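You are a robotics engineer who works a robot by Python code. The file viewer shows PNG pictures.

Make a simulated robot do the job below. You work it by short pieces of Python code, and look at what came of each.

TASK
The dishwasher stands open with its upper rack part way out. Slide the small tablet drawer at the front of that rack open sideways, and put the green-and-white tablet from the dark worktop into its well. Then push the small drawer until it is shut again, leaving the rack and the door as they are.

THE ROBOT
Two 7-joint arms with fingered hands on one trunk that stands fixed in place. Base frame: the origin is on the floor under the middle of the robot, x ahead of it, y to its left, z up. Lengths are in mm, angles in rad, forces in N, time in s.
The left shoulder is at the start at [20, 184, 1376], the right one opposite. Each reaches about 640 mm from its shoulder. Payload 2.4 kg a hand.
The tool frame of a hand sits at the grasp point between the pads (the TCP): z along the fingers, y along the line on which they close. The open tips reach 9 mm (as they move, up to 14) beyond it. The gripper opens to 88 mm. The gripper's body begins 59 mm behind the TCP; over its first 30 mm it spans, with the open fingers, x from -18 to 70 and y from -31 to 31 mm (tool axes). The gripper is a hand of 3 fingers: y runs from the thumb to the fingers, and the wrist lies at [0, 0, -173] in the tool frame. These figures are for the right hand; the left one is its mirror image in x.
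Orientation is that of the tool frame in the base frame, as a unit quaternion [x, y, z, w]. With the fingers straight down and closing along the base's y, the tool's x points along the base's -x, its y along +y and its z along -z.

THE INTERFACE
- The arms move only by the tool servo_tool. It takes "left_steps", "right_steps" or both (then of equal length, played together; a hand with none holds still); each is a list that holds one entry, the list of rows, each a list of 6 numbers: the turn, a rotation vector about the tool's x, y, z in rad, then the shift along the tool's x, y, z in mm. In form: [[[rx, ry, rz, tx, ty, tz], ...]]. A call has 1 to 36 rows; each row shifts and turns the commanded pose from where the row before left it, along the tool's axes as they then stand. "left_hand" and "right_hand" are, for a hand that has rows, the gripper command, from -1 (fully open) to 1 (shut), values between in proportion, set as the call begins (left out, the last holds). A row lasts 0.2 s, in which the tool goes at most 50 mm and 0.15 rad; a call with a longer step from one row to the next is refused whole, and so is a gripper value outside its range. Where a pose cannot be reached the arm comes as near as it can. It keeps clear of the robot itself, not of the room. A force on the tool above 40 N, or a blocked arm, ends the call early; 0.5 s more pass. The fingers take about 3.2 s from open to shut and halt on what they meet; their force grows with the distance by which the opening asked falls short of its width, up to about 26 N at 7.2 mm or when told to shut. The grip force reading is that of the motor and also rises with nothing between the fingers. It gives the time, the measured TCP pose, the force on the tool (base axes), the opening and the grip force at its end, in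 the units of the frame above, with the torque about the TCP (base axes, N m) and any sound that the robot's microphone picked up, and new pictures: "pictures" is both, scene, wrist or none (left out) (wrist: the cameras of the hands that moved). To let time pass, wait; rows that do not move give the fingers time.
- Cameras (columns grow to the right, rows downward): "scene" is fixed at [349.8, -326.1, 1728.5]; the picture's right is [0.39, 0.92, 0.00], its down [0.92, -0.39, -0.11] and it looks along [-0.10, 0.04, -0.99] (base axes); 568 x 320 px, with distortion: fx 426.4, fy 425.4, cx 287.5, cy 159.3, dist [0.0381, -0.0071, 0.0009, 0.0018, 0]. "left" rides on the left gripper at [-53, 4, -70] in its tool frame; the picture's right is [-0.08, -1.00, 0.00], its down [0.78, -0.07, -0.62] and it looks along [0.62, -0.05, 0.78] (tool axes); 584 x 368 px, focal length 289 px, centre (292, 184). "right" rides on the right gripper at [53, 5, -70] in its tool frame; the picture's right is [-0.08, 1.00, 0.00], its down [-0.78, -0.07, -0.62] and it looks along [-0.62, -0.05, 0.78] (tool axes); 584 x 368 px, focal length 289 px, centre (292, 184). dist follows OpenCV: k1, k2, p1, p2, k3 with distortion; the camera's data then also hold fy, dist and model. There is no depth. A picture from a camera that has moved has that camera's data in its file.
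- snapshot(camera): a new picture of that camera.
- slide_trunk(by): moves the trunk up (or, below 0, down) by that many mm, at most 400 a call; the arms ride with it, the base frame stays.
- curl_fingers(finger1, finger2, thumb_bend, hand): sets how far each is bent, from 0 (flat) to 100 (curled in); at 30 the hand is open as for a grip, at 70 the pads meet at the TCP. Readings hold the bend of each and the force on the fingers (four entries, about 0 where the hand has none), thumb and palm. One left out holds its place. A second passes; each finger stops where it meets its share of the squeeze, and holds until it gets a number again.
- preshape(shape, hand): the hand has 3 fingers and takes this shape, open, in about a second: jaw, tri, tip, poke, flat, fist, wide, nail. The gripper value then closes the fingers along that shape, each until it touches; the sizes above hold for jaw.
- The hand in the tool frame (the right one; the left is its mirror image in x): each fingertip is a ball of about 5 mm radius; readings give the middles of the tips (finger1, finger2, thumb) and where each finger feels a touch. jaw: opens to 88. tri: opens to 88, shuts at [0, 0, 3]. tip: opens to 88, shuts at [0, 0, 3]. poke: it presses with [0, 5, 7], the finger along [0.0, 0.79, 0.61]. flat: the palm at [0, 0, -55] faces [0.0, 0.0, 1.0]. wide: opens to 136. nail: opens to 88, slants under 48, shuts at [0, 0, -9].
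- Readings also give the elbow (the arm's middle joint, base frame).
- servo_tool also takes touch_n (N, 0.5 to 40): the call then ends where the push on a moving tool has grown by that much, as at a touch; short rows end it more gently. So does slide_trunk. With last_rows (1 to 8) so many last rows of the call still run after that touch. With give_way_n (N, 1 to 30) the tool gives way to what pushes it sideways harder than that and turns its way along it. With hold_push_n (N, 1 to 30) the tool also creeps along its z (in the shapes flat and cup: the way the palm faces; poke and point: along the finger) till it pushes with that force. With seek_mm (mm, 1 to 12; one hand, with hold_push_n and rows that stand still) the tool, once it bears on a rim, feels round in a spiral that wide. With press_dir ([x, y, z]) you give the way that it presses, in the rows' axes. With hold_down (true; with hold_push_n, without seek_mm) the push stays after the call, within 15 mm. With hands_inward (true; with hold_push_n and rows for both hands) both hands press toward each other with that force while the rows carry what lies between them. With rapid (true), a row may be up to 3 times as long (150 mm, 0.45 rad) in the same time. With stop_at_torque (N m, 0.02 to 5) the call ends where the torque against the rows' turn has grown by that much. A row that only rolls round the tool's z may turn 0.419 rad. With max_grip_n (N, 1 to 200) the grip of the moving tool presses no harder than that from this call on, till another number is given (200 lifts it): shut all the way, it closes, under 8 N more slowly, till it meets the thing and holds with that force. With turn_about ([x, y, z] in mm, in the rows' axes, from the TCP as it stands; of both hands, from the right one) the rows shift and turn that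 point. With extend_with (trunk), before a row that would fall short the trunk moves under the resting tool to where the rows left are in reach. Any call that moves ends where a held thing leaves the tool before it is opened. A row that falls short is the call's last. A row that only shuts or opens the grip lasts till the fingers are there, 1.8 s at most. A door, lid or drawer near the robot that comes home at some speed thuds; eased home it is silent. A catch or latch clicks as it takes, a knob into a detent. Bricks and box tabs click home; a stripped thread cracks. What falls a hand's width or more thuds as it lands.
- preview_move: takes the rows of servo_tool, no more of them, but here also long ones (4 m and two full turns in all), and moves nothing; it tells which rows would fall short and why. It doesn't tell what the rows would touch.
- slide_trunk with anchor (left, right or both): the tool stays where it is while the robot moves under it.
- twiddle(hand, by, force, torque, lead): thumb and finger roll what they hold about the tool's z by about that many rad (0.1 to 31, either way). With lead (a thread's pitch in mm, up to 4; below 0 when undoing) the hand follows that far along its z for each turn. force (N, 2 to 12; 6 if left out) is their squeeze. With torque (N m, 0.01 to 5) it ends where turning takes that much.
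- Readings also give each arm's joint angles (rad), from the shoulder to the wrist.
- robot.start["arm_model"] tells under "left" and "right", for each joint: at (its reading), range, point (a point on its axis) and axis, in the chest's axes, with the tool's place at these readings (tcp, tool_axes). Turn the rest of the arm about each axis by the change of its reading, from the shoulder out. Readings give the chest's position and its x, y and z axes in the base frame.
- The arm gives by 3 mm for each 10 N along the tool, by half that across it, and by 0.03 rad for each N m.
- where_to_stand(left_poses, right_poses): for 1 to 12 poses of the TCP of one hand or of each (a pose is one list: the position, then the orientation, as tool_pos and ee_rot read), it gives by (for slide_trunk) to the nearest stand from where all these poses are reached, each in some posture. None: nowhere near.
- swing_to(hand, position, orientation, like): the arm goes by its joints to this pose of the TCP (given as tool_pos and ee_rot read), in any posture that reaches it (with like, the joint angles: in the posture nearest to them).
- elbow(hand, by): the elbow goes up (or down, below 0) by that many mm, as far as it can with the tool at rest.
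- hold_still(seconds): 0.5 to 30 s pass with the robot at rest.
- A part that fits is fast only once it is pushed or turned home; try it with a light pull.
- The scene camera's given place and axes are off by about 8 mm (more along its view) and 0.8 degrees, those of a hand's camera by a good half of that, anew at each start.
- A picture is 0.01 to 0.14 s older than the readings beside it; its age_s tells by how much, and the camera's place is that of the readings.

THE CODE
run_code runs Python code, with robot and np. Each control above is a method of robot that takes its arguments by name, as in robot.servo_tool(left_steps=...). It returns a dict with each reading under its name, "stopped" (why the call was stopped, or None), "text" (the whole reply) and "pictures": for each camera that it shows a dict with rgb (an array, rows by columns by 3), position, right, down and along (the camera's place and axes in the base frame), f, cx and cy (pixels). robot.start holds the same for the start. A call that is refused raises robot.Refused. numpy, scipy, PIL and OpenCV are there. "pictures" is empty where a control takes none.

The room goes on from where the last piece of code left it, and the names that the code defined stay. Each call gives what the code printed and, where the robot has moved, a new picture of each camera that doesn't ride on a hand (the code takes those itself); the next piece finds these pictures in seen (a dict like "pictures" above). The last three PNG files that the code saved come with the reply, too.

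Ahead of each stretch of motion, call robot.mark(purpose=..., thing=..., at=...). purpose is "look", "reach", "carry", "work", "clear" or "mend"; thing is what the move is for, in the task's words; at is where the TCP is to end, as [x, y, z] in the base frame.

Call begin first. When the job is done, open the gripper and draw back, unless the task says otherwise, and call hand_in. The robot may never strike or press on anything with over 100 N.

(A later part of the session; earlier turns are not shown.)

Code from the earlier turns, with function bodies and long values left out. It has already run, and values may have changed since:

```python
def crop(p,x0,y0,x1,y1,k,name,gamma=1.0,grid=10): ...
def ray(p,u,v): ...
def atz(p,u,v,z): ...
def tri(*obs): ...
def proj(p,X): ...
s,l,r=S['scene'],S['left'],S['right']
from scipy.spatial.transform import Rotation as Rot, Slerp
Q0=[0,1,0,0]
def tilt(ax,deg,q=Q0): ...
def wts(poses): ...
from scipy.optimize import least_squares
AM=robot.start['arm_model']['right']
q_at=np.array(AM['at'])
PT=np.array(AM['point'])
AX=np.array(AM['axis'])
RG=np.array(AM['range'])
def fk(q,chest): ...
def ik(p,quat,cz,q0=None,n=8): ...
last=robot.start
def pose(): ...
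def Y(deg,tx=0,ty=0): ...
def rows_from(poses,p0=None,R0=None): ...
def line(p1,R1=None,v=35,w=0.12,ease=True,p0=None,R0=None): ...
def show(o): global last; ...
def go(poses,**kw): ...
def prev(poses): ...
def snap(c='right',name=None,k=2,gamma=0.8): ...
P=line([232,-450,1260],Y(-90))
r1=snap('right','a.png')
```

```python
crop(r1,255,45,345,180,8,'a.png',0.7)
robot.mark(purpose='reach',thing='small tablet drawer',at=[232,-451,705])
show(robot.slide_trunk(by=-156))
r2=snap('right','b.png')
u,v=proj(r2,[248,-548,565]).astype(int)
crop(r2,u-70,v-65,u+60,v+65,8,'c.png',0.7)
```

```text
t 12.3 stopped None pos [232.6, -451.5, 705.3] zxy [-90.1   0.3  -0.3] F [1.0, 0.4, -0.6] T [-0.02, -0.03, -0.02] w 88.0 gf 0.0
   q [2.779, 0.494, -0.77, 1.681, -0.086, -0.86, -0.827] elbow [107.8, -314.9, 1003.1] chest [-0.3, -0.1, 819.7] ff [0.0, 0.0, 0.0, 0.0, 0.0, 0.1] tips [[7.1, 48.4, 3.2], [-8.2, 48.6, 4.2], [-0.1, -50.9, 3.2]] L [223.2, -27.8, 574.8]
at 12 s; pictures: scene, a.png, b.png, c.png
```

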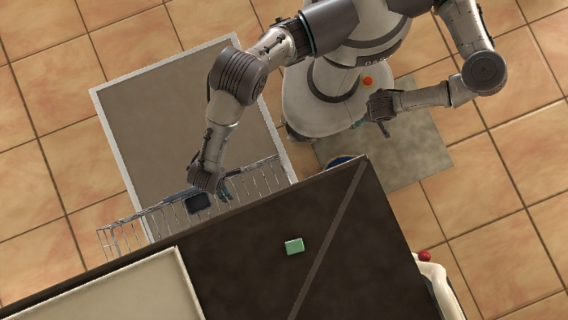

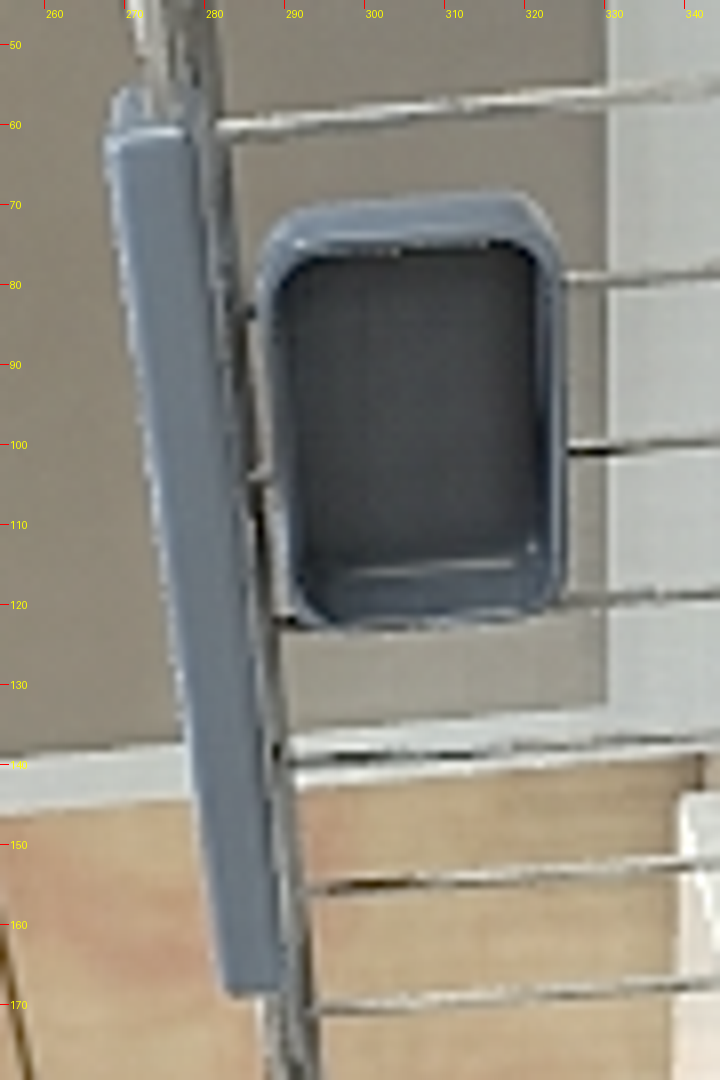

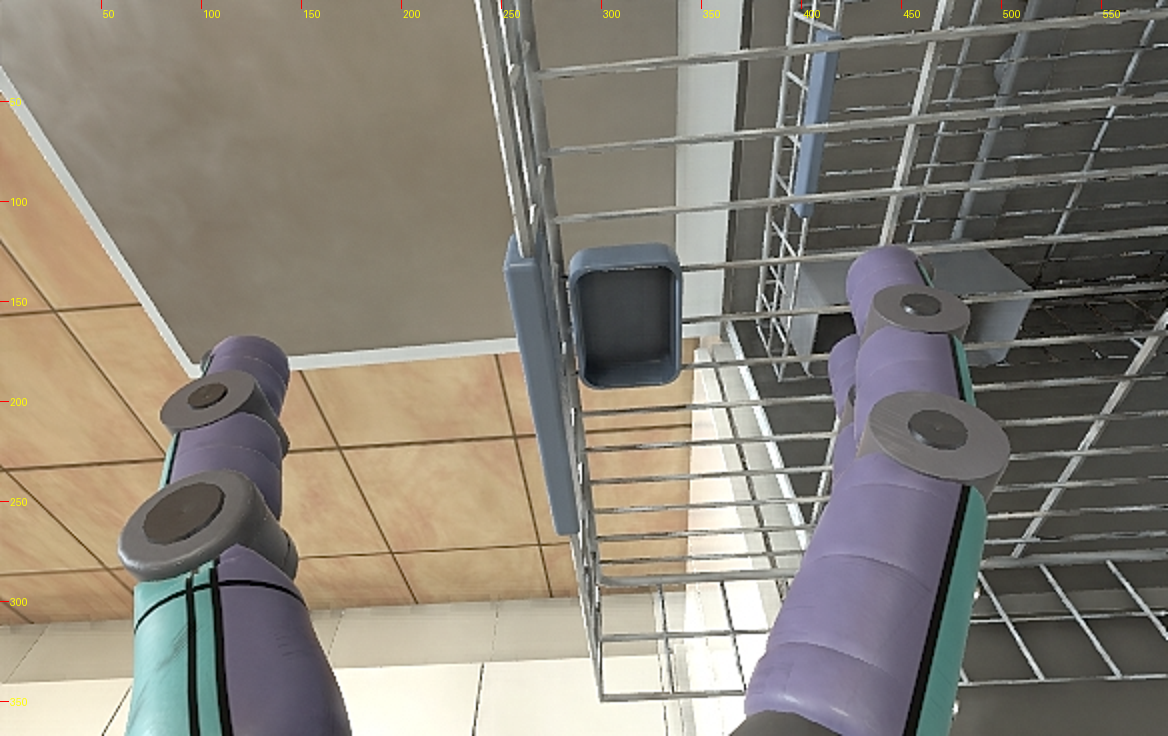

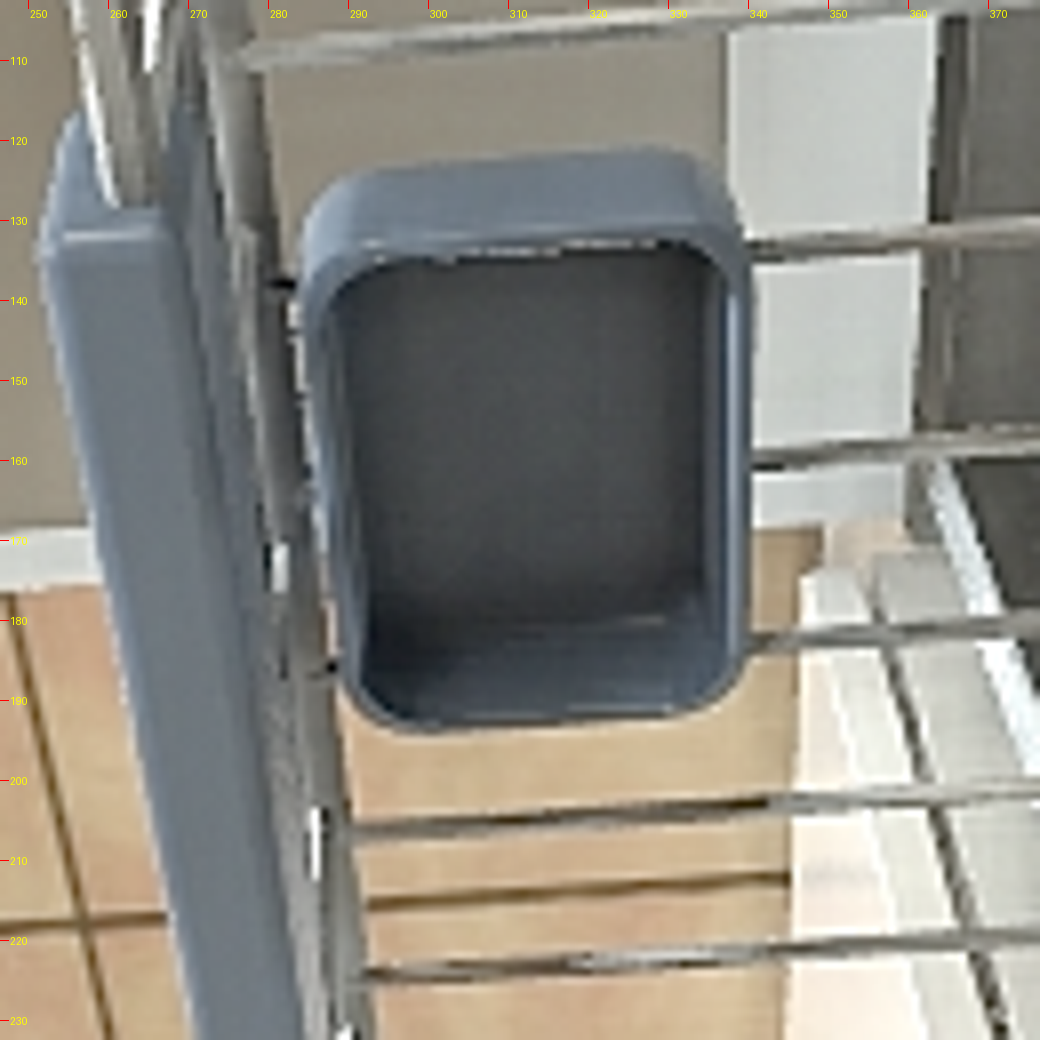

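```python
print('rim +y mid',tri((r1,305,75.3),(r2,312,133.6)))
print('rim -y mid',tri((r1,308,122.7),(r2,314,193)))
print('bottom +y mid',tri((r1,305,69.2),(r2,311,122.2)))
print('floor -y mid',tri((r1,308,115.5),(r2,314,180.7)))
print('bar +y',tri((r1,273.5,61.2),(r2,260,131.8)))
print('bar -y',tri((r1,286,168.8),(r2,283.5,267)))
print('wire',tri((r1,283,60.2),(r2,278,110.2)))
print('wire',tri((r1,291,139.3),(r2,290,206.5)))
for z in [560,565,570,575]:
    print(z,[atz(r2,*uv,z).round(1).tolist() for uv in [(312,133),(314,193),(284.5,142),(288.7,184),(340,141),(339.5,182)]])
```

```text
rim +y mid (array([ 245.2, -518.2,  554.9]), [0.4, 0.4])
rim -y mid (array([ 245. , -584.6,  554.6]), [1.0, 1.0])
bottom +y mid (array([ 245.7, -515.5,  538.9]), [0.7, 0.7])
floor -y mid (array([ 246. , -580.5,  540. ]), [0.9, 0.9])
bar +y (array([ 211.8, -481.1,  616.4]), [0.8, 0.8])
bar -y (array([ 211.5, -619. ,  614.8]), [0.4, 0.4])
wire (array([ 218.1, -501. ,  540.9]), [0.8, 0.8])
wire (array([ 217.6, -622. ,  531.3]), [0.9, 0.9])
560 [[244.6, -514.9, 560.0], [243.8, -580.0, 560.0], [221.1, -521.4, 560.0], [220.4, -566.8, 560.0], [267.9, -524.6, 560.0], [268.2, -568.7, 560.0]]
565 [[244.5, -512.2, 565.0], [243.6, -575.8, 565.0], [221.4, -518.5, 565.0], [220.8, -562.9, 565.0], [267.2, -521.6, 565.0], [267.5, -564.7, 565.0]]
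570 [[244.3, -509.5, 570.0], [243.5, -571.6, 570.0], [221.8, -515.7, 570.0], [221.2, -558.9, 570.0], [266.5, -518.7, 570.0], [266.8, -560.8, 570.0]]
575 [[244.1, -506.8, 575.0], [243.3, -567.3, 575.0], [222.2, -512.8, 575.0], [221.6, -555.0, 575.0], [265.8, -515.8, 575.0], [266.0, -556.8, 575.0]]
at 12 s; pictures: none, as the robot has not moved
```

```python
P=line([246,-548,645],Y(-180))
prev(P)
o=robot.preview_move(right_steps=[rows_from(P+[(np.array([246,-548,555.]),Y(-180))])]);print(o['text'])
if 'every row' in o['text']:
    robot.mark(purpose='reach',thing='small tablet drawer',at=[246,-548,645])
    go(P)
    r3=snap('right','b.png')
    u,v=proj(r3,[245,-548,558]).astype(int)
    crop(r3,u-100,max(v-70,0),u+100,v+80,6,'c.png',0.7)
```

```text
every row is in reach
right fingertips at the last pose, as now bent (base frame): [[254.0, -596.0, 641.0], [238.0, -596.0, 641.0], [245.0, -497.0, 641.0]]
every row is in reach
right fingertips at the last pose, as now bent (base frame): [[253.0, -597.0, 551.0], [237.0, -597.0, 551.0], [245.0, -498.0, 551.0]]
t 15.8 stopped None pos [245.9, -546.8, 644.9] zxy [179.8  -0.2   0.3] F [-0.9, -0.4, 0.4] T [-0.01, 0.03, 0.02] w 88.0 gf 0.2
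   q [2.183, 0.721, -0.846, 1.014, 0.414, -1.075, 0.36] elbow [168.6, -357.7, 904.3] chest [-0.2, -0.1, 819.6] ff [0.1, 0.0, 0.0, 0.1, 0.0, 0.0] tips [[7.1, 48.4, 3.2], [-8.2, 48.6, 4.2], [-0.1, -50.9, 3.2]] L [223.9, -27.4, 573.9]
    {"right joints allow a turn about the tool's z of": [2.967, -4.014]}
at 16 s; pictures: scene, b.png, c.png
```

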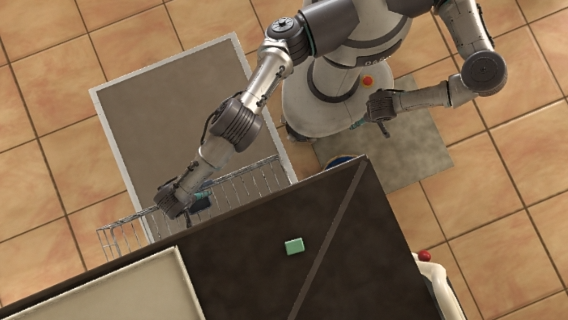

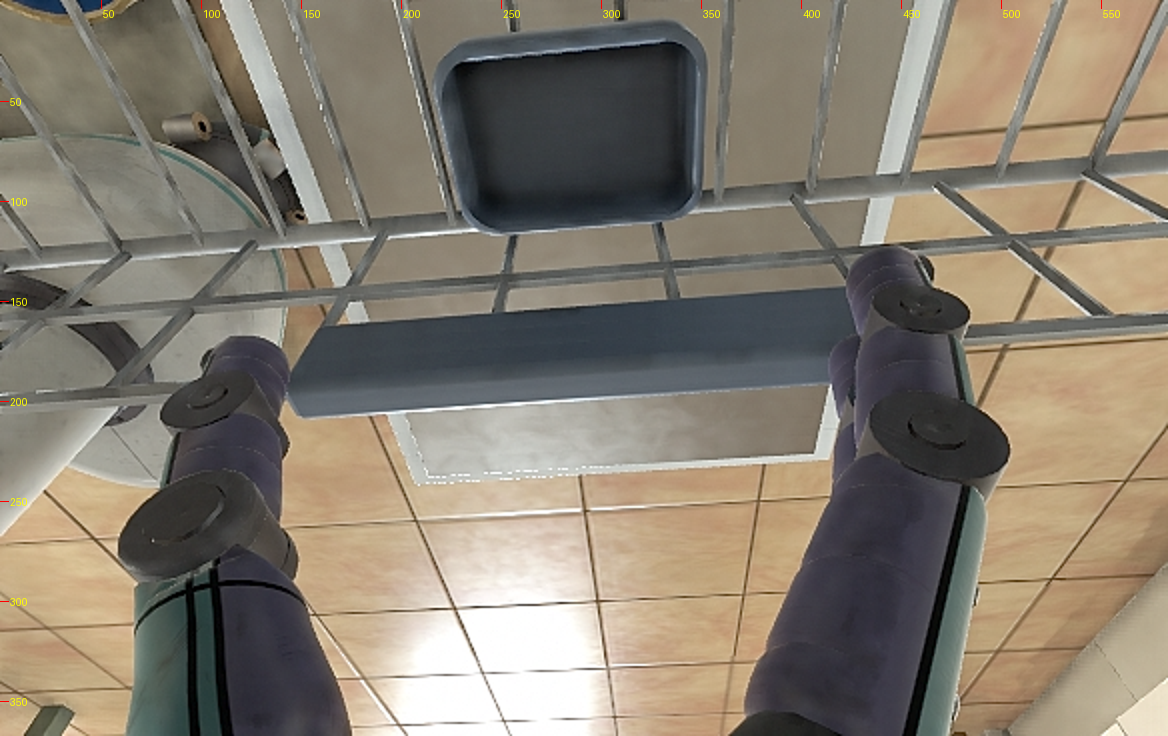

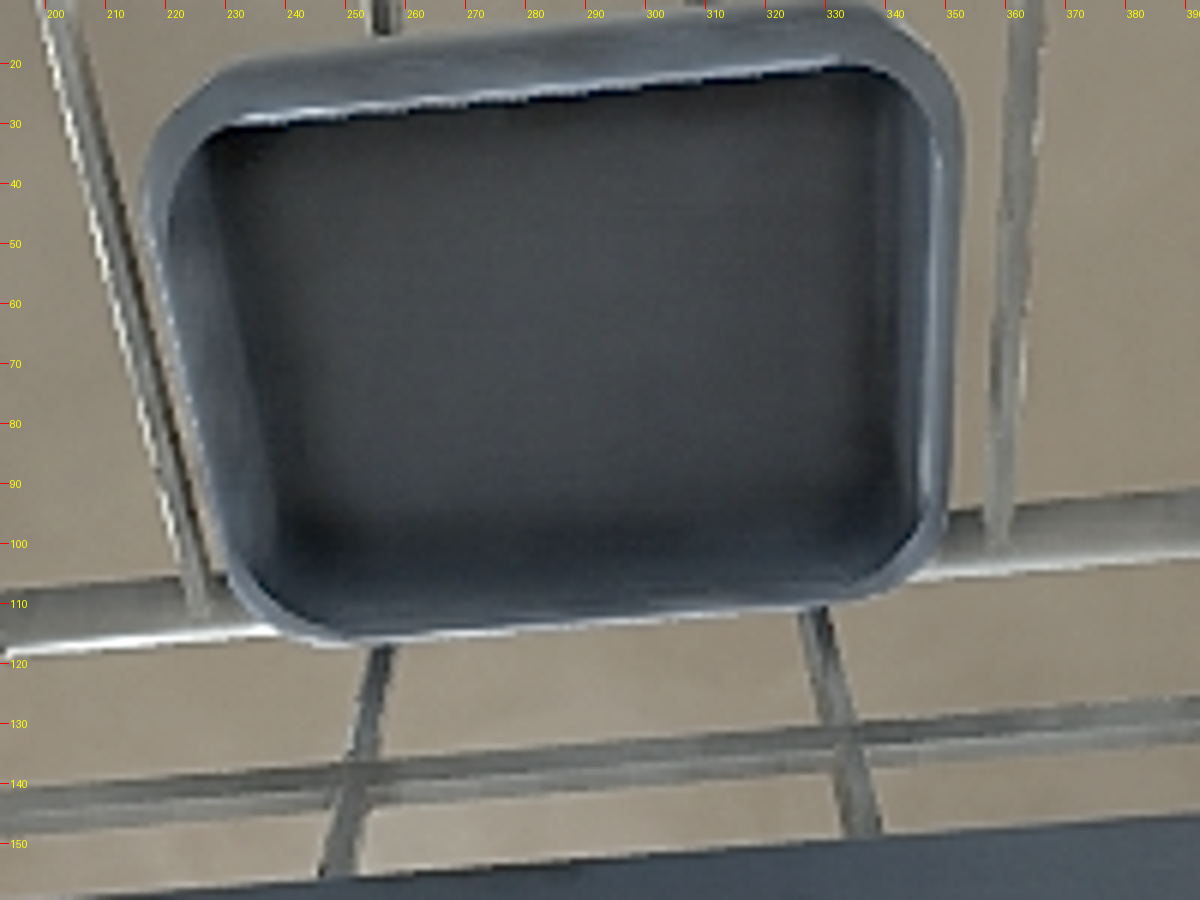

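```python
# rim centre-line points, labelled by side
obs={'y+':[(r3,219.5,50),(r3,229.5,98),(r2,300,134.3),(r2,325,132.7),(r1,305,75.3)],
     'y-':[(r3,350,38),(r3,348.3,92),(r2,302,193.3),(r2,327,191.8),(r1,308,122.5)],
     'x+':[(r3,238,29),(r3,328,19.5),(r2,338.7,142),(r2,338.5,182),(r1,324,100)],
     'x-':[(r3,255,116),(r3,328,109.8),(r2,285.5,144),(r2,289.5,182),(r1,289,100)]}
def res(v):
    yp,ym,xp,xm,z=v;e=[]
    for k,L in obs.items():
        for p,u,w in L:
            X=atz(p,u,w,z);wt=200/np.linalg.norm(X-p['position'])
            e.append(wt*({'y+':X[1]-yp,'y-':X[1]-ym,'x+':X[0]-xp,'x-':X[0]-xm}[k]))
    return e
o=least_squares(res,[-515,-580,268,221,558]);print(o.x.round(1),np.round(o.fun,1))
print('wire end',tri((r3,226,112),(r2,276,110.4),(r1,281.5,60.2)))
print('bar +y top',tri((r3,147,203),(r2,260,131.8),(r1,273.5,61.2)))
for z in [556,560,564]:
    print(z,{k:[atz(p,u,w,z)[:2].round(1).tolist() for p,u,w in L[:2]] for k,L in obs.items()})
for z in [538,541,544,547]:
    print(z,atz(r3,229,45,z).round(1),atz(r3,238,90,z).round(1),atz(r3,340,60,z).round(1),atz(r2,314,180.7,z).round(1),atz(r2,311,122.2,z).round(1),atz(r3,285,13.7,z).round(1))
print([atz(r3,*uv,616).round(1) for uv in [(280,198),(280,184)]])
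```

```text
[-513.5 -577.9  270.9  225.5  559.8] [ 1.1  1.7 -1.5 -1.8 -1.6  1.2  1.  -1.1 -1.3 -1.8  1.8  2.1 -3.2 -2.6
 -1.1  2.3  2.4 -3.  -3.  -1.5]
wire end (array([ 217.2, -502.4,  534.5]), [3.1, 2.5, 0.6])
bar +y top (array([ 213.2, -479.8,  617.1]), [3.1, 2.1, 1.4])
556 {'y+': [[263.1, -511.6], [237.7, -511.1]], 'y-': [[262.8, -577.6], [235.3, -577.7]], 'x+': [[271.7, -523.0], [271.9, -566.8]], 'x-': [[225.6, -523.6], [225.7, -566.4]]}
560 {'y+': [[264.0, -512.7], [239.3, -512.1]], 'y-': [[263.7, -577.0], [236.9, -577.1]], 'x+': [[272.4, -523.7], [272.6, -566.4]], 'x-': [[227.5, -524.3], [227.6, -566.0]]}
564 {'y+': [[264.9, -513.7], [240.8, -513.1]], 'y-': [[264.6, -576.3], [238.5, -576.4]], 'x+': [[273.1, -524.4], [273.3, -566.0]], 'x-': [[229.3, -525.0], [229.4, -565.6]]}
538 [ 261.1 -513.1  538. ] [ 235.4 -512.9  538. ] [ 247.6 -575.3  538. ] [ 245.2 -582.   538. ] [ 245. -516.  538.] [ 273.6 -546.   538. ]
541 [ 261.8 -513.7  541. ] [ 236.4 -513.5  541. ] [ 248.4 -574.9  541. ] [ 245.  -579.7  541. ] [ 244.9 -514.5  541. ] [ 274. -546.  541.]
544 [ 262.4 -514.4  544. ] [ 237.5 -514.2  544. ] [ 249.3 -574.5  544. ] [ 244.9 -577.4  544. ] [ 244.8 -513.   544. ] [ 274.4 -546.1  544. ]
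547 [ 263. -515.  547.] [ 238.6 -514.8  547. ] [ 250.2 -574.1  547. ] [ 244.8 -575.1  547. ] [ 244.7 -511.5  547. ] [ 274.9 -546.2  547. ]
[array([ 213. , -538.7,  616. ]), array([ 221.1, -539.6,  616. ])]
at 16 s; pictures: none, as the robot has not moved
```

```python
p0,R0=pose()
for t in last['right_fingertips']: print(t,proj(r3,p0+R0.apply(t)).round(1))
print('cam in tool',R0.inv().apply(r3['position']-p0))
crop(r2,85,150,165,230,10,'a.png',0.8); crop(r2,405,110,495,200,10,'b.png',0.8)
def corr(p,c):
    M=np.array([p['right'],p['down'],p['along']]).T
    M2=M@Rot.from_rotvec(c[:3]).as_matrix()
    q=dict(p);q['position']=p['position']+M@c[3:6];q['right'],q['down'],q['along']=M2.T
    return q
```

```text
[7.1, 48.4, 3.2] [459.2 140.4]
[-8.2, 48.6, 4.2] [445.3 180.7]
[-0.1, -50.9, 3.2] [132.1 182.9]
cam in tool [ 52.2056419    4.56538129 -68.89628616]
at 16 s; pictures: a.png, b.png
```

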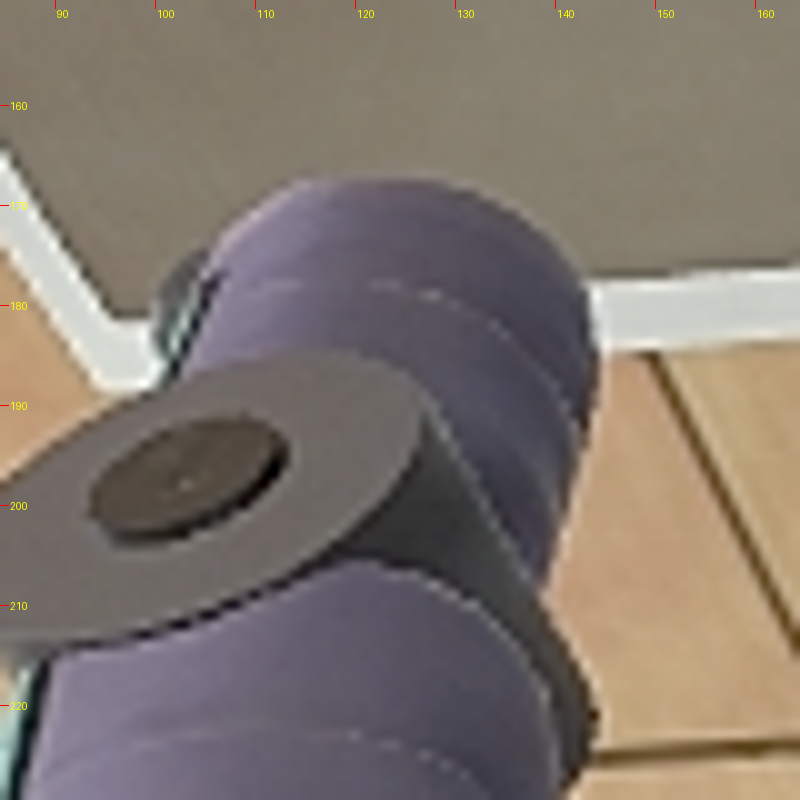

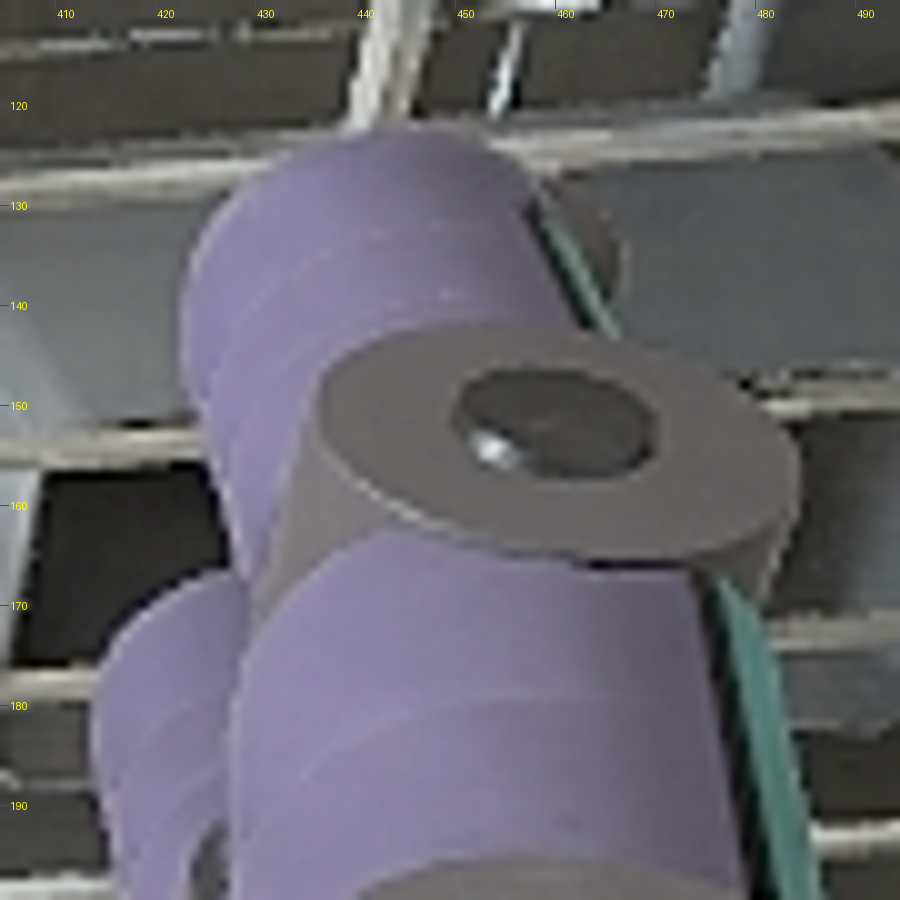

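```python
tipsW=[p0+R0.apply(t) for t in last['right_fingertips']];tipsO=np.array([(442.5,140),(431,182.5),(123.5,185)])
pts=[[(r3,226,112),(r2,276,110.4),(r1,281.5,60.2)],[(r3,147,203),(r2,260,131.8),(r1,273.5,61.2)]]
def res(v):
    yp,ym,xp,xm,z=v[:5];c=v[5:11];e=[]
    for k,L in obs.items():
        for p,u,w in L:
            X=atz(corr(p,c),u,w,z);wt=289/np.linalg.norm(X-p['position'])
            e.append(wt*({'y+':X[1]-yp,'y-':X[1]-ym,'x+':X[0]-xp,'x-':X[0]-xm}[k]))
    for X,uv in zip(tipsW,tipsO): e+=list((proj(corr(r3,c),X)-uv)/2)
    for i,L in enumerate(pts):
        for p,u,w in L: e+=list((proj(corr(p,c),v[11+3*i:14+3*i])-(u,w))/2)
    e+=list(c[:3]/0.008)+list(c[3:]/4)
    return e
o=least_squares(res,[-515,-580,268,221,558,0,0,0,0,0,0,217,-502,535,213,-480,617],x_scale='jac');print(o.x.round(3),np.round(o.fun,1))
CC=o.x[5:11]
def C(p): return corr(p,CC)
for z in [538,541,544,547]:
    print(z,atz(C(r3),229,45,z).round(1),atz(C(r3),340,60,z).round(1),atz(C(r2),314,180.7,z).round(1),atz(C(r2),311,122.2,z).round(1),atz(C(r3),285,13.7,z).round(1))
print([atz(C(r3),*uv,619).round(1) for uv in [(280,198),(280,184)]])
print('tablet',tri((s,294.5,246.5),(C(r),251.5,194)))
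```

```text
[-5.16053e+02 -5.81806e+02  2.72545e+02  2.26463e+02  5.57483e+02
  1.00000e-03  2.00000e-03  1.00000e-03  3.81800e+00 -1.07000e-01
 -1.31200e+00  2.19486e+02 -5.04247e+02  5.31434e+02  2.15303e+02
 -4.81180e+02  6.15498e+02] [-0.   0.9 -0.3 -0.7 -0.5 -0.  -0.2  0.5  0.2 -0.3 -0.1  0.4 -0.8 -0.3
  0.9  0.3  0.4 -0.6 -0.8  0.5 -0.   0.9 -0.2 -0.6 -0.9 -0.7 -0.2 -0.2
  0.2 -0.2 -0.6  0.6 -0.2 -0.2  0.2  0.1 -0.9  0.2  0.2  0.3  0.1  1.
 -0.  -0.3]
538 [ 261.7 -517.2  538. ] [ 248.  -579.8  538. ] [ 249.8 -581.8  538. ] [ 249.6 -515.6  538. ] [ 274.2 -550.2  538. ]
541 [ 262.3 -517.8  541. ] [ 248.9 -579.3  541. ] [ 249.7 -579.5  541. ] [ 249.5 -514.1  541. ] [ 274.6 -550.3  541. ]
544 [ 262.9 -518.5  544. ] [ 249.8 -578.9  544. ] [ 249.5 -577.2  544. ] [ 249.3 -512.6  544. ] [ 275.  -550.4  544. ]
547 [ 263.6 -519.1  547. ] [ 250.7 -578.5  547. ] [ 249.4 -574.9  547. ] [ 249.2 -511.1  547. ] [ 275.5 -550.5  547. ]
[array([ 215.6, -543.1,  619. ]), array([ 223.4, -544. ,  619. ])]
tablet (array([ 427.1, -341.7,  910.8]), [2.7, 2.7])
at 16 s; pictures: none, as the robot has not moved
```

```python
def gv(w): return float(np.clip(1-2*w/88,-1,1))
Z=[0.0]*6
robot.mark(purpose='reach',thing='small tablet drawer',at=[250,-549,554])
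go(line([250,-549,554],Y(-180),v=16),right_hand=gv(82))
r4=snap('right','a.png')
if last['stopped'] is None and np.linalg.norm(last['right_ft_force'])<3:
    show(robot.servo_tool(right_steps=[[Z]],right_hand=gv(58),max_grip_n=8))
    r5=snap('right','b.png')
```

```text
t 17.6 stopped None pos [249.3, -548.6, 552.4] zxy [-179.7    0.     0. ] F [0.5, -0.2, -0.3] T [0.04, -0.03, -0.01] w 81.3 gf 0.2
   q [1.813, 0.843, -0.567, 0.84, 0.469, -0.958, 0.361] elbow [168.1, -371.4, 835.6] chest [-0.2, -0.1, 819.6] ff [0.1, 0.1, 0.0, 0.0, 0.0, 0.0] tips [[8.2, 45.6, 3.6], [-8.3, 46.3, 3.1], [-0.3, -46.9, 2.9]] L [223.9, -27.4, 573.8]
    {"right joints allow a turn about the tool's z of": [2.793, -3.84]}
t 18.7 stopped None pos [250.9, -549.5, 553.6] zxy [-1.797e+02  0.000e+00 -1.000e-01] F [-0.6, 0.0, 1.0] T [0.04, 0.0, 0.0] w 70.0 gf 7.9
   q [1.817, 0.843, -0.569, 0.84, 0.468, -0.96, 0.361] elbow [169.9, -371.9, 835.0] chest [-0.3, 0.0, 819.7] ff [3.1, 3.1, 0.0, 0.1, 6.4, 0.1] tips [[8.0, 38.3, 3.9], [-8.9, 38.9, 4.0], [-0.2, -37.2, 3.3]] L [223.9, -27.4, 573.8]
    {'left_mean force': [-0.01, -0.04, 0.18], 'right_mean force': [-0.1, -0.13, 0.34], 'right_touch': [[7.8, 34.9, 4.5], [-8.1, 35.5, 5.1], [0.4, -34.9, 3.3]], "right joints allow a turn about the tool's z of": [2.793, -3.84]}
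at 19 s; pictures: scene, a.png, b.png
```

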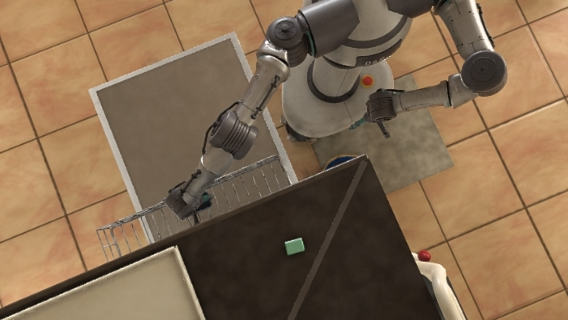

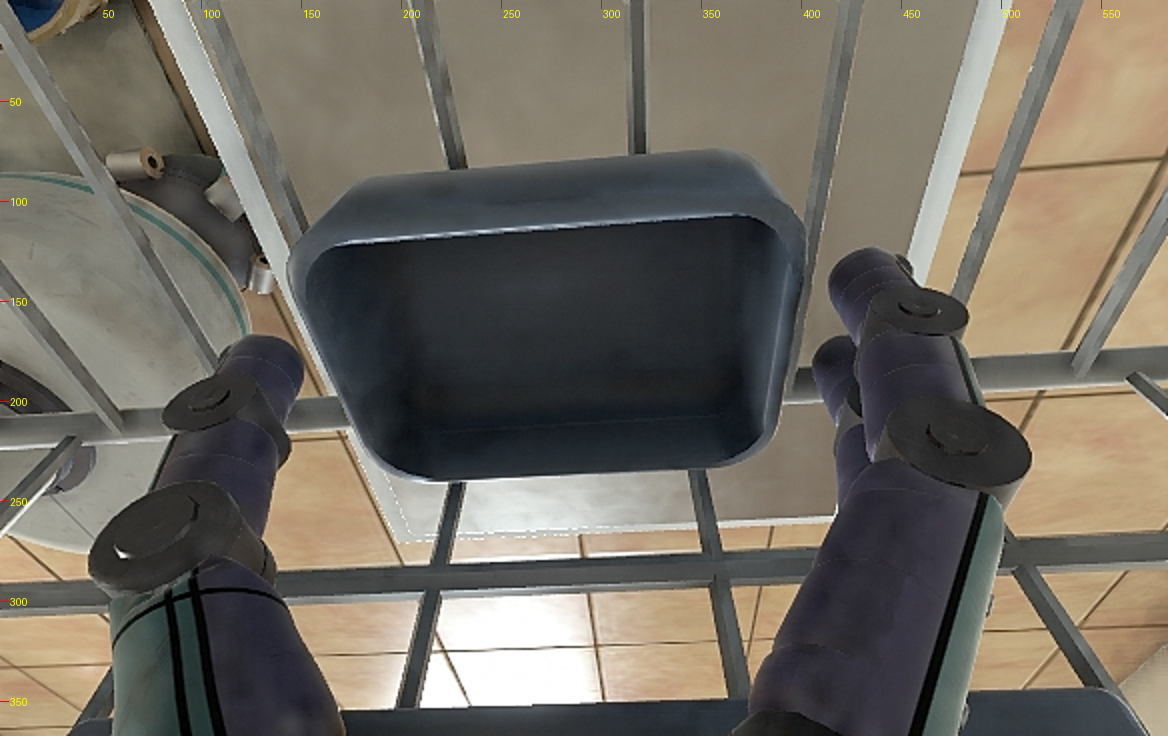

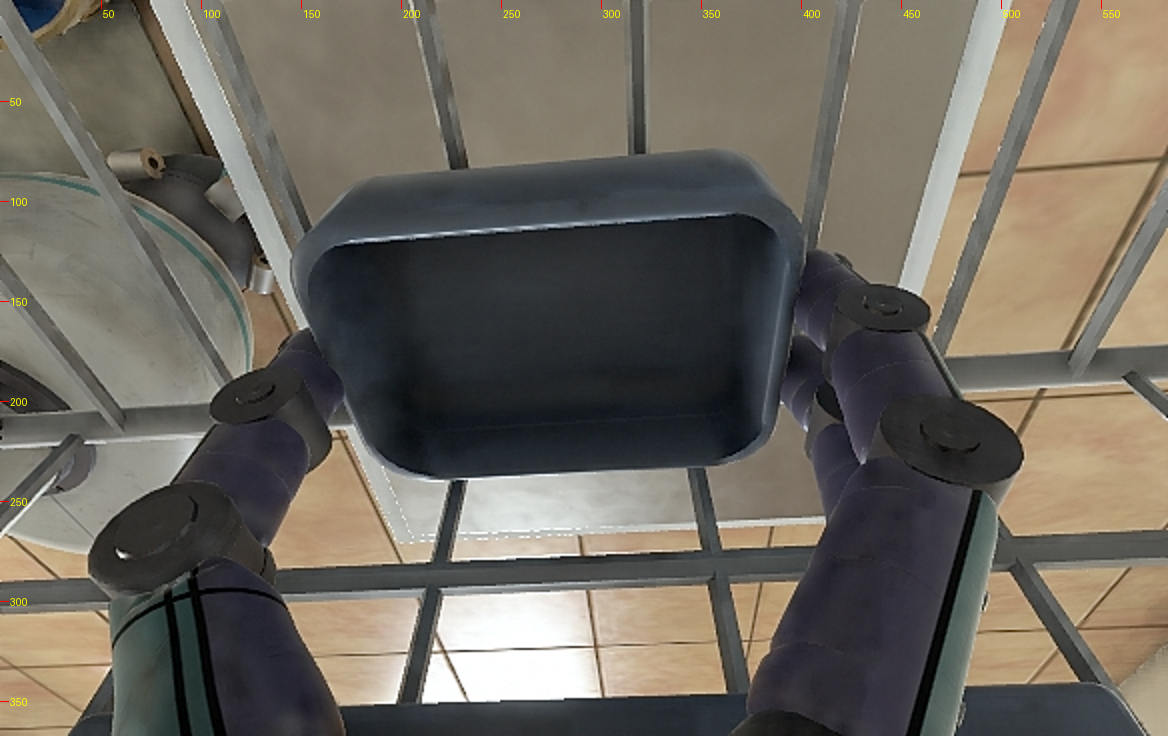

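```python
robot.mark(purpose='work',thing='small tablet drawer',at=[250,-470,554])
rows=[[0,0,0,0,-d,0] for d in [1.5,2,2.5,3,3]+[4]*17]
o=show(robot.servo_tool(right_steps=[rows],touch_n=7));print(o['text'][:400])
r6=snap('right','a.png')
```

```text
t 20.1 stopped stopped in row 4 (right hand): the force on the tool changed by as much as was asked; the commanded pose now lies on the row's line, as far along as the tool got pos [249.6, -547.5, 553.9] zxy [-1.797e+02 -1.000e-01 -0.000e+00] F [0.3, -5.4, 0.7] T [0.02, -0.01, -0.01] w 68.6 gf 8.2
   q [1.834, 0.834, -0.576, 0.873, 0.466, -0.939, 0.358] elbow [170.9, -369.3, 839.7] chest [-0.2, -0.4, 819.6] ff [4.8, 5.0, 0.0, 0.0, 4.3, 0.0] tips [[8.0, 40.5, 2.7], [-8.0, 41.3, 3.7], [0.1, -36.0, 3.9]] L [224.0, -27.4, 573.8]
    {'right_touch': [[8.2, 38.2, 2.9], [-8.1, 37.5, 3.2], [0.7, -32.1, 3.3]], "right joints allow a turn about the tool's z of": [2.793, -3.84], 'stopped in row 4 (right hand)': "the force on the tool changed by as much as was asked; the commanded pose now lies on the row's line, as far along as the tool got"}
t: 20.1
left_tool_pos: [224.0, -27.4, 573.8]
left_ee_rot: [0.0, 1.0, 0.0, 0.001]
left_ft_force: [-0.4, -0.2, -0.6]
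left_ft_torque: [-0.01, 0.02, -0.01]
left_gripper_width: 87.8
left_finger_force: 0.1
left_shape: jaw
left_bend: [30.0, 30.0, 30.0]
left_finger forces: [0.0, 0.0, 0.1, 0.1, 0.0, 0.0]
left_fingertips: [[-7.4, 49.0, 3.5], [8.1, 48.9, 3.5], [-0.6, -49.7, 2.7]]
left_joint angles: [1.751, 0
at 20 s; pictures: scene, a.png
```

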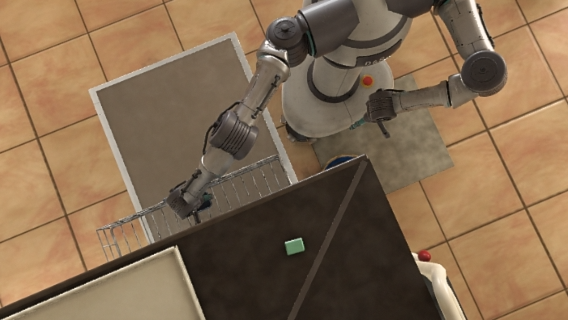

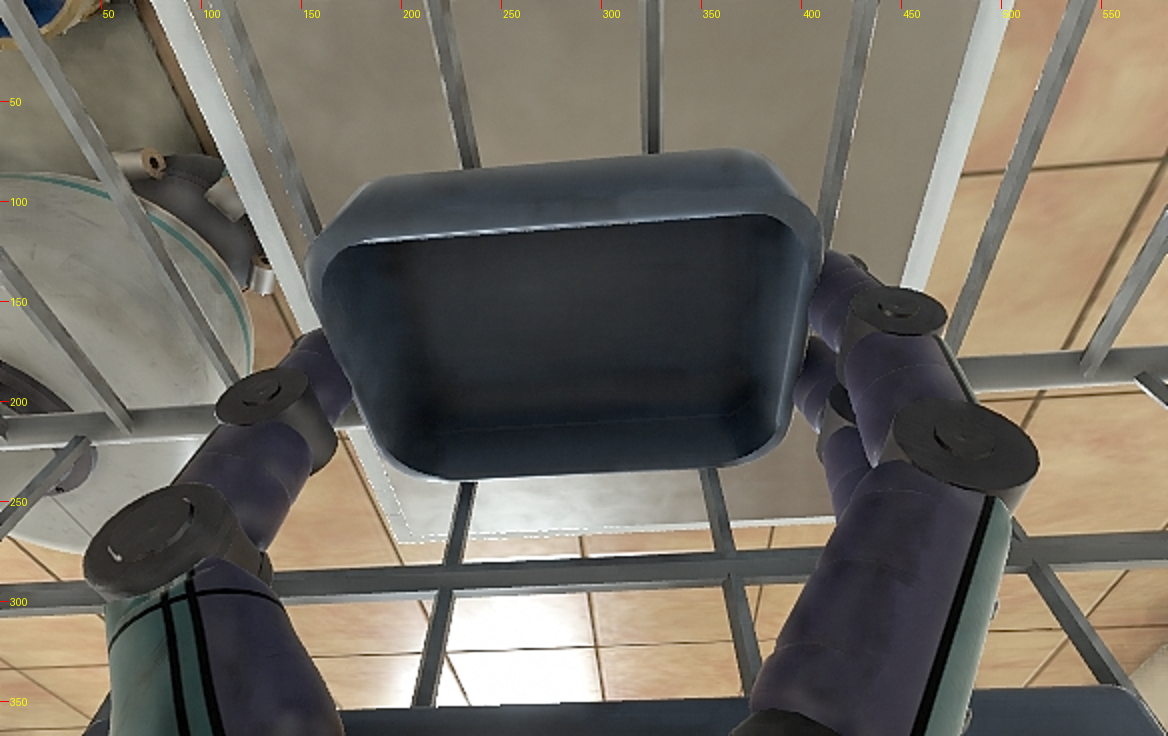

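```python
print(robot.preview_move(right_steps=[[[0,0,0,0,4,0]]*12])['text'])
robot.mark(purpose='work',thing='small tablet drawer',at=[250,-562,554])
rows=[[0,0,0,0,d,0] for d in [2,3,3,3,3]]
o=show(robot.servo_tool(right_steps=[rows],touch_n=12))
r7=snap('right','a.png')
```

```text
right hand would fall short: row 9, 10, 11, 12 (row 9: the arm is stretched; short by 6.0 mm and 0.0 rad; no clear posture reaches the last pose from here; it does with the tool turned by [-0.367, -0.367, 0.0] rad about the base axes; with extend_with the robot looks for a place from which the rows are in reach)
right fingertips at the last pose, as now bent (base frame): [[258.0, -635.0, 551.0], [242.0, -635.0, 551.0], [250.0, -558.0, 551.0]]
t 21.4 stopped None pos [249.6, -559.7, 553.5] zxy [-179.8    0.     0. ] F [-1.5, 3.3, 0.7] T [0.0, 0.01, 0.01] w 67.5 gf 8.1
   q [1.726, 0.883, -0.525, 0.695, 0.473, -1.037, 0.38] elbow [164.9, -377.8, 818.8] chest [-0.3, 0.1, 819.6] ff [2.1, 2.2, 0.0, 0.1, 7.2, 0.0] tips [[8.1, 38.1, 4.3], [-8.4, 37.9, 3.9], [-0.7, -40.0, 3.0]] L [223.9, -27.4, 573.8]
    {'right_touch': [[7.8, 34.4, 4.5], [-7.3, 34.3, 4.2], [-0.6, -35.6, 2.3]], "right joints allow a turn about the tool's z of": [2.793, -3.665]}
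at 21 s; pictures: scene, a.png
```

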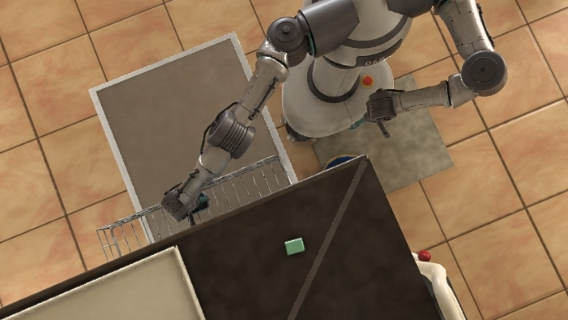

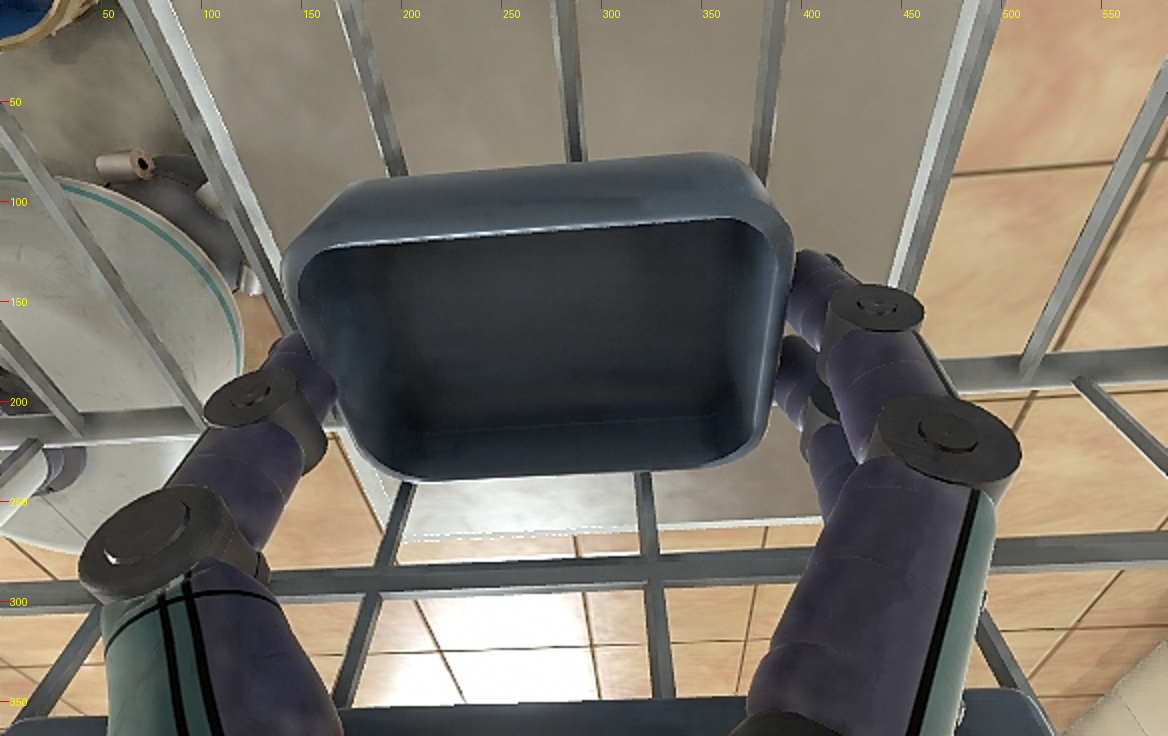

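```python
p0,R0=pose();TH=np.array([0,-46.5,3.]);th0=p0+R0.apply(TH);print(th0)
P=[]
for i in range(1,25):
    R=Y(-180,tx=-min(30,1.35*i));th=np.array([249.5,th0[1]-4*i,550.0])
    P.append((th-R.apply(TH),R))
o=robot.preview_move(right_steps=[rows_from(P)]);print(o['text'])
if 'every row' in o['text']:
    robot.mark(purpose='work',thing='small tablet drawer',at=P[-1][0].round().tolist())
    go(P,right_hand=gv(82),touch_n=7)
    p0,R0=pose();print('thumb',p0+R0.apply(last['right_fingertips'][2]))
    r8=snap('right','a.png')
```

```text
[ 249.41400074 -513.200372    550.5       ]
every row is in reach
right fingertips at the last pose, as now bent (base frame): [[258.0, -684.0, 592.0], [242.0, -684.0, 592.0], [250.0, -616.0, 553.0]]
t 26.7 stopped None pos [251.2, -647.2, 576.7] zxy [-180.   -29.5    0. ] F [-1.1, 6.1, 0.0] T [0.14, 0.02, 0.06] w 82.8 gf 0.2
   q [1.655, 0.827, -0.681, 0.679, 0.442, -0.607, 0.503] elbow [169.3, -371.0, 812.6] chest [-0.3, 0.3, 819.7] ff [0.0, 0.1, 0.1, 0.0, 6.0, 0.0] tips [[7.7, 46.2, 4.0], [-8.1, 46.0, 2.4], [-0.3, -52.6, 0.8]] L [223.9, -27.1, 573.9]
    {'right_touch': [None, None, [0.4, -48.2, 3.2]], "right joints allow a turn about the tool's z of": [2.618, -4.014]}
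thumb [ 250.9        -601.83434129  550.06624305]
at 27 s; pictures: scene, a.png
```

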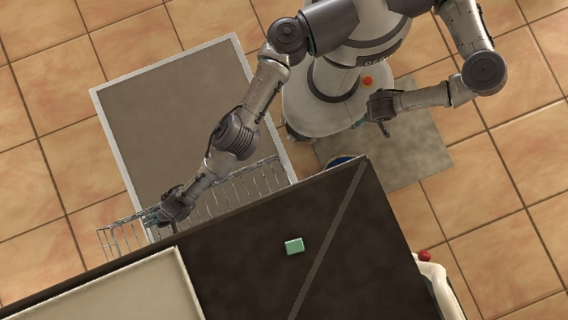

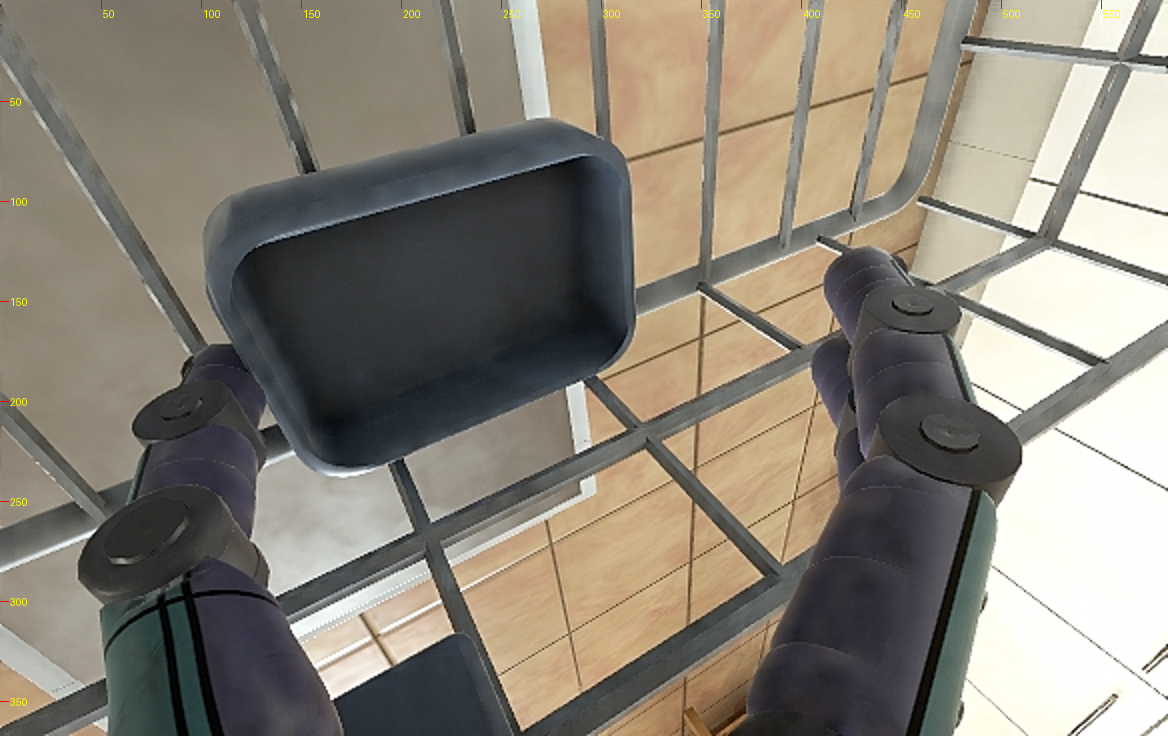

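```python
def rim(p,uvs,z=557.5): return [atz(C(p),*uv,z)[:2].round(1).tolist() for uv in uvs]
print(rim(r8,[(116,150),(148,220),(313,95),(316,160),(135,119),(285,78),(190,231),(295,187)]))
p0,R0=pose()
P=[(p0+np.array([0,-3.*i,0]),R0) for i in range(1,6)]
o=robot.preview_move(right_steps=[rows_from(P)]);print(o['text'])
robot.mark(purpose='work',thing='small tablet drawer',at=P[-1][0].round().tolist())
go(P,touch_n=2.5)
p0,R0=pose();print('thumb',p0+R0.apply(last['right_fingertips'][2]))
r9=snap('right','a.png')
```

```text
[[266.9, -608.2], [240.8, -606.8], [265.4, -671.8], [238.0, -672.0], [273.7, -615.8], [273.7, -661.5], [229.1, -617.1], [228.8, -661.2]]
every row is in reach
right fingertips at the last pose, as now bent (base frame): [[258.0, -705.0, 596.0], [242.0, -705.0, 597.0], [250.0, -619.0, 549.0]]
t 27.6 stopped stopped in row 2 (right hand): the force on the tool changed by as much as was asked; the commanded pose now lies on the row's line, as far along as the tool got pos [250.7, -644.3, 576.8] zxy [179.9 -29.5   0. ] F [-1.6, 8.8, -0.7] T [0.19, 0.02, 0.08] w 82.3 gf 0.0
   q [1.658, 0.826, -0.681, 0.686, 0.44, -0.606, 0.503] elbow [168.2, -372.0, 812.9] chest [-0.3, 0.3, 819.6] ff [0.0, 0.0, 0.0, 0.1, 9.2, 0.1] tips [[7.7, 46.2, 4.0], [-8.1, 46.0, 2.4], [0.2, -50.7, 0.9]] L [223.9, -27.2, 573.9]
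    {'right_touch': [None, None, [0.4, -48.4, 3.5]], "right joints allow a turn about the tool's z of": [2.618, -4.014], 'stopped in row 2 (right hand)': "the force on the tool changed by as much as was asked; the commanded pose now lies on the row's line, as far along as the tool got"}
thumb [ 250.99758318 -600.63706694  551.01628963]
at 28 s; pictures: scene, a.png
```

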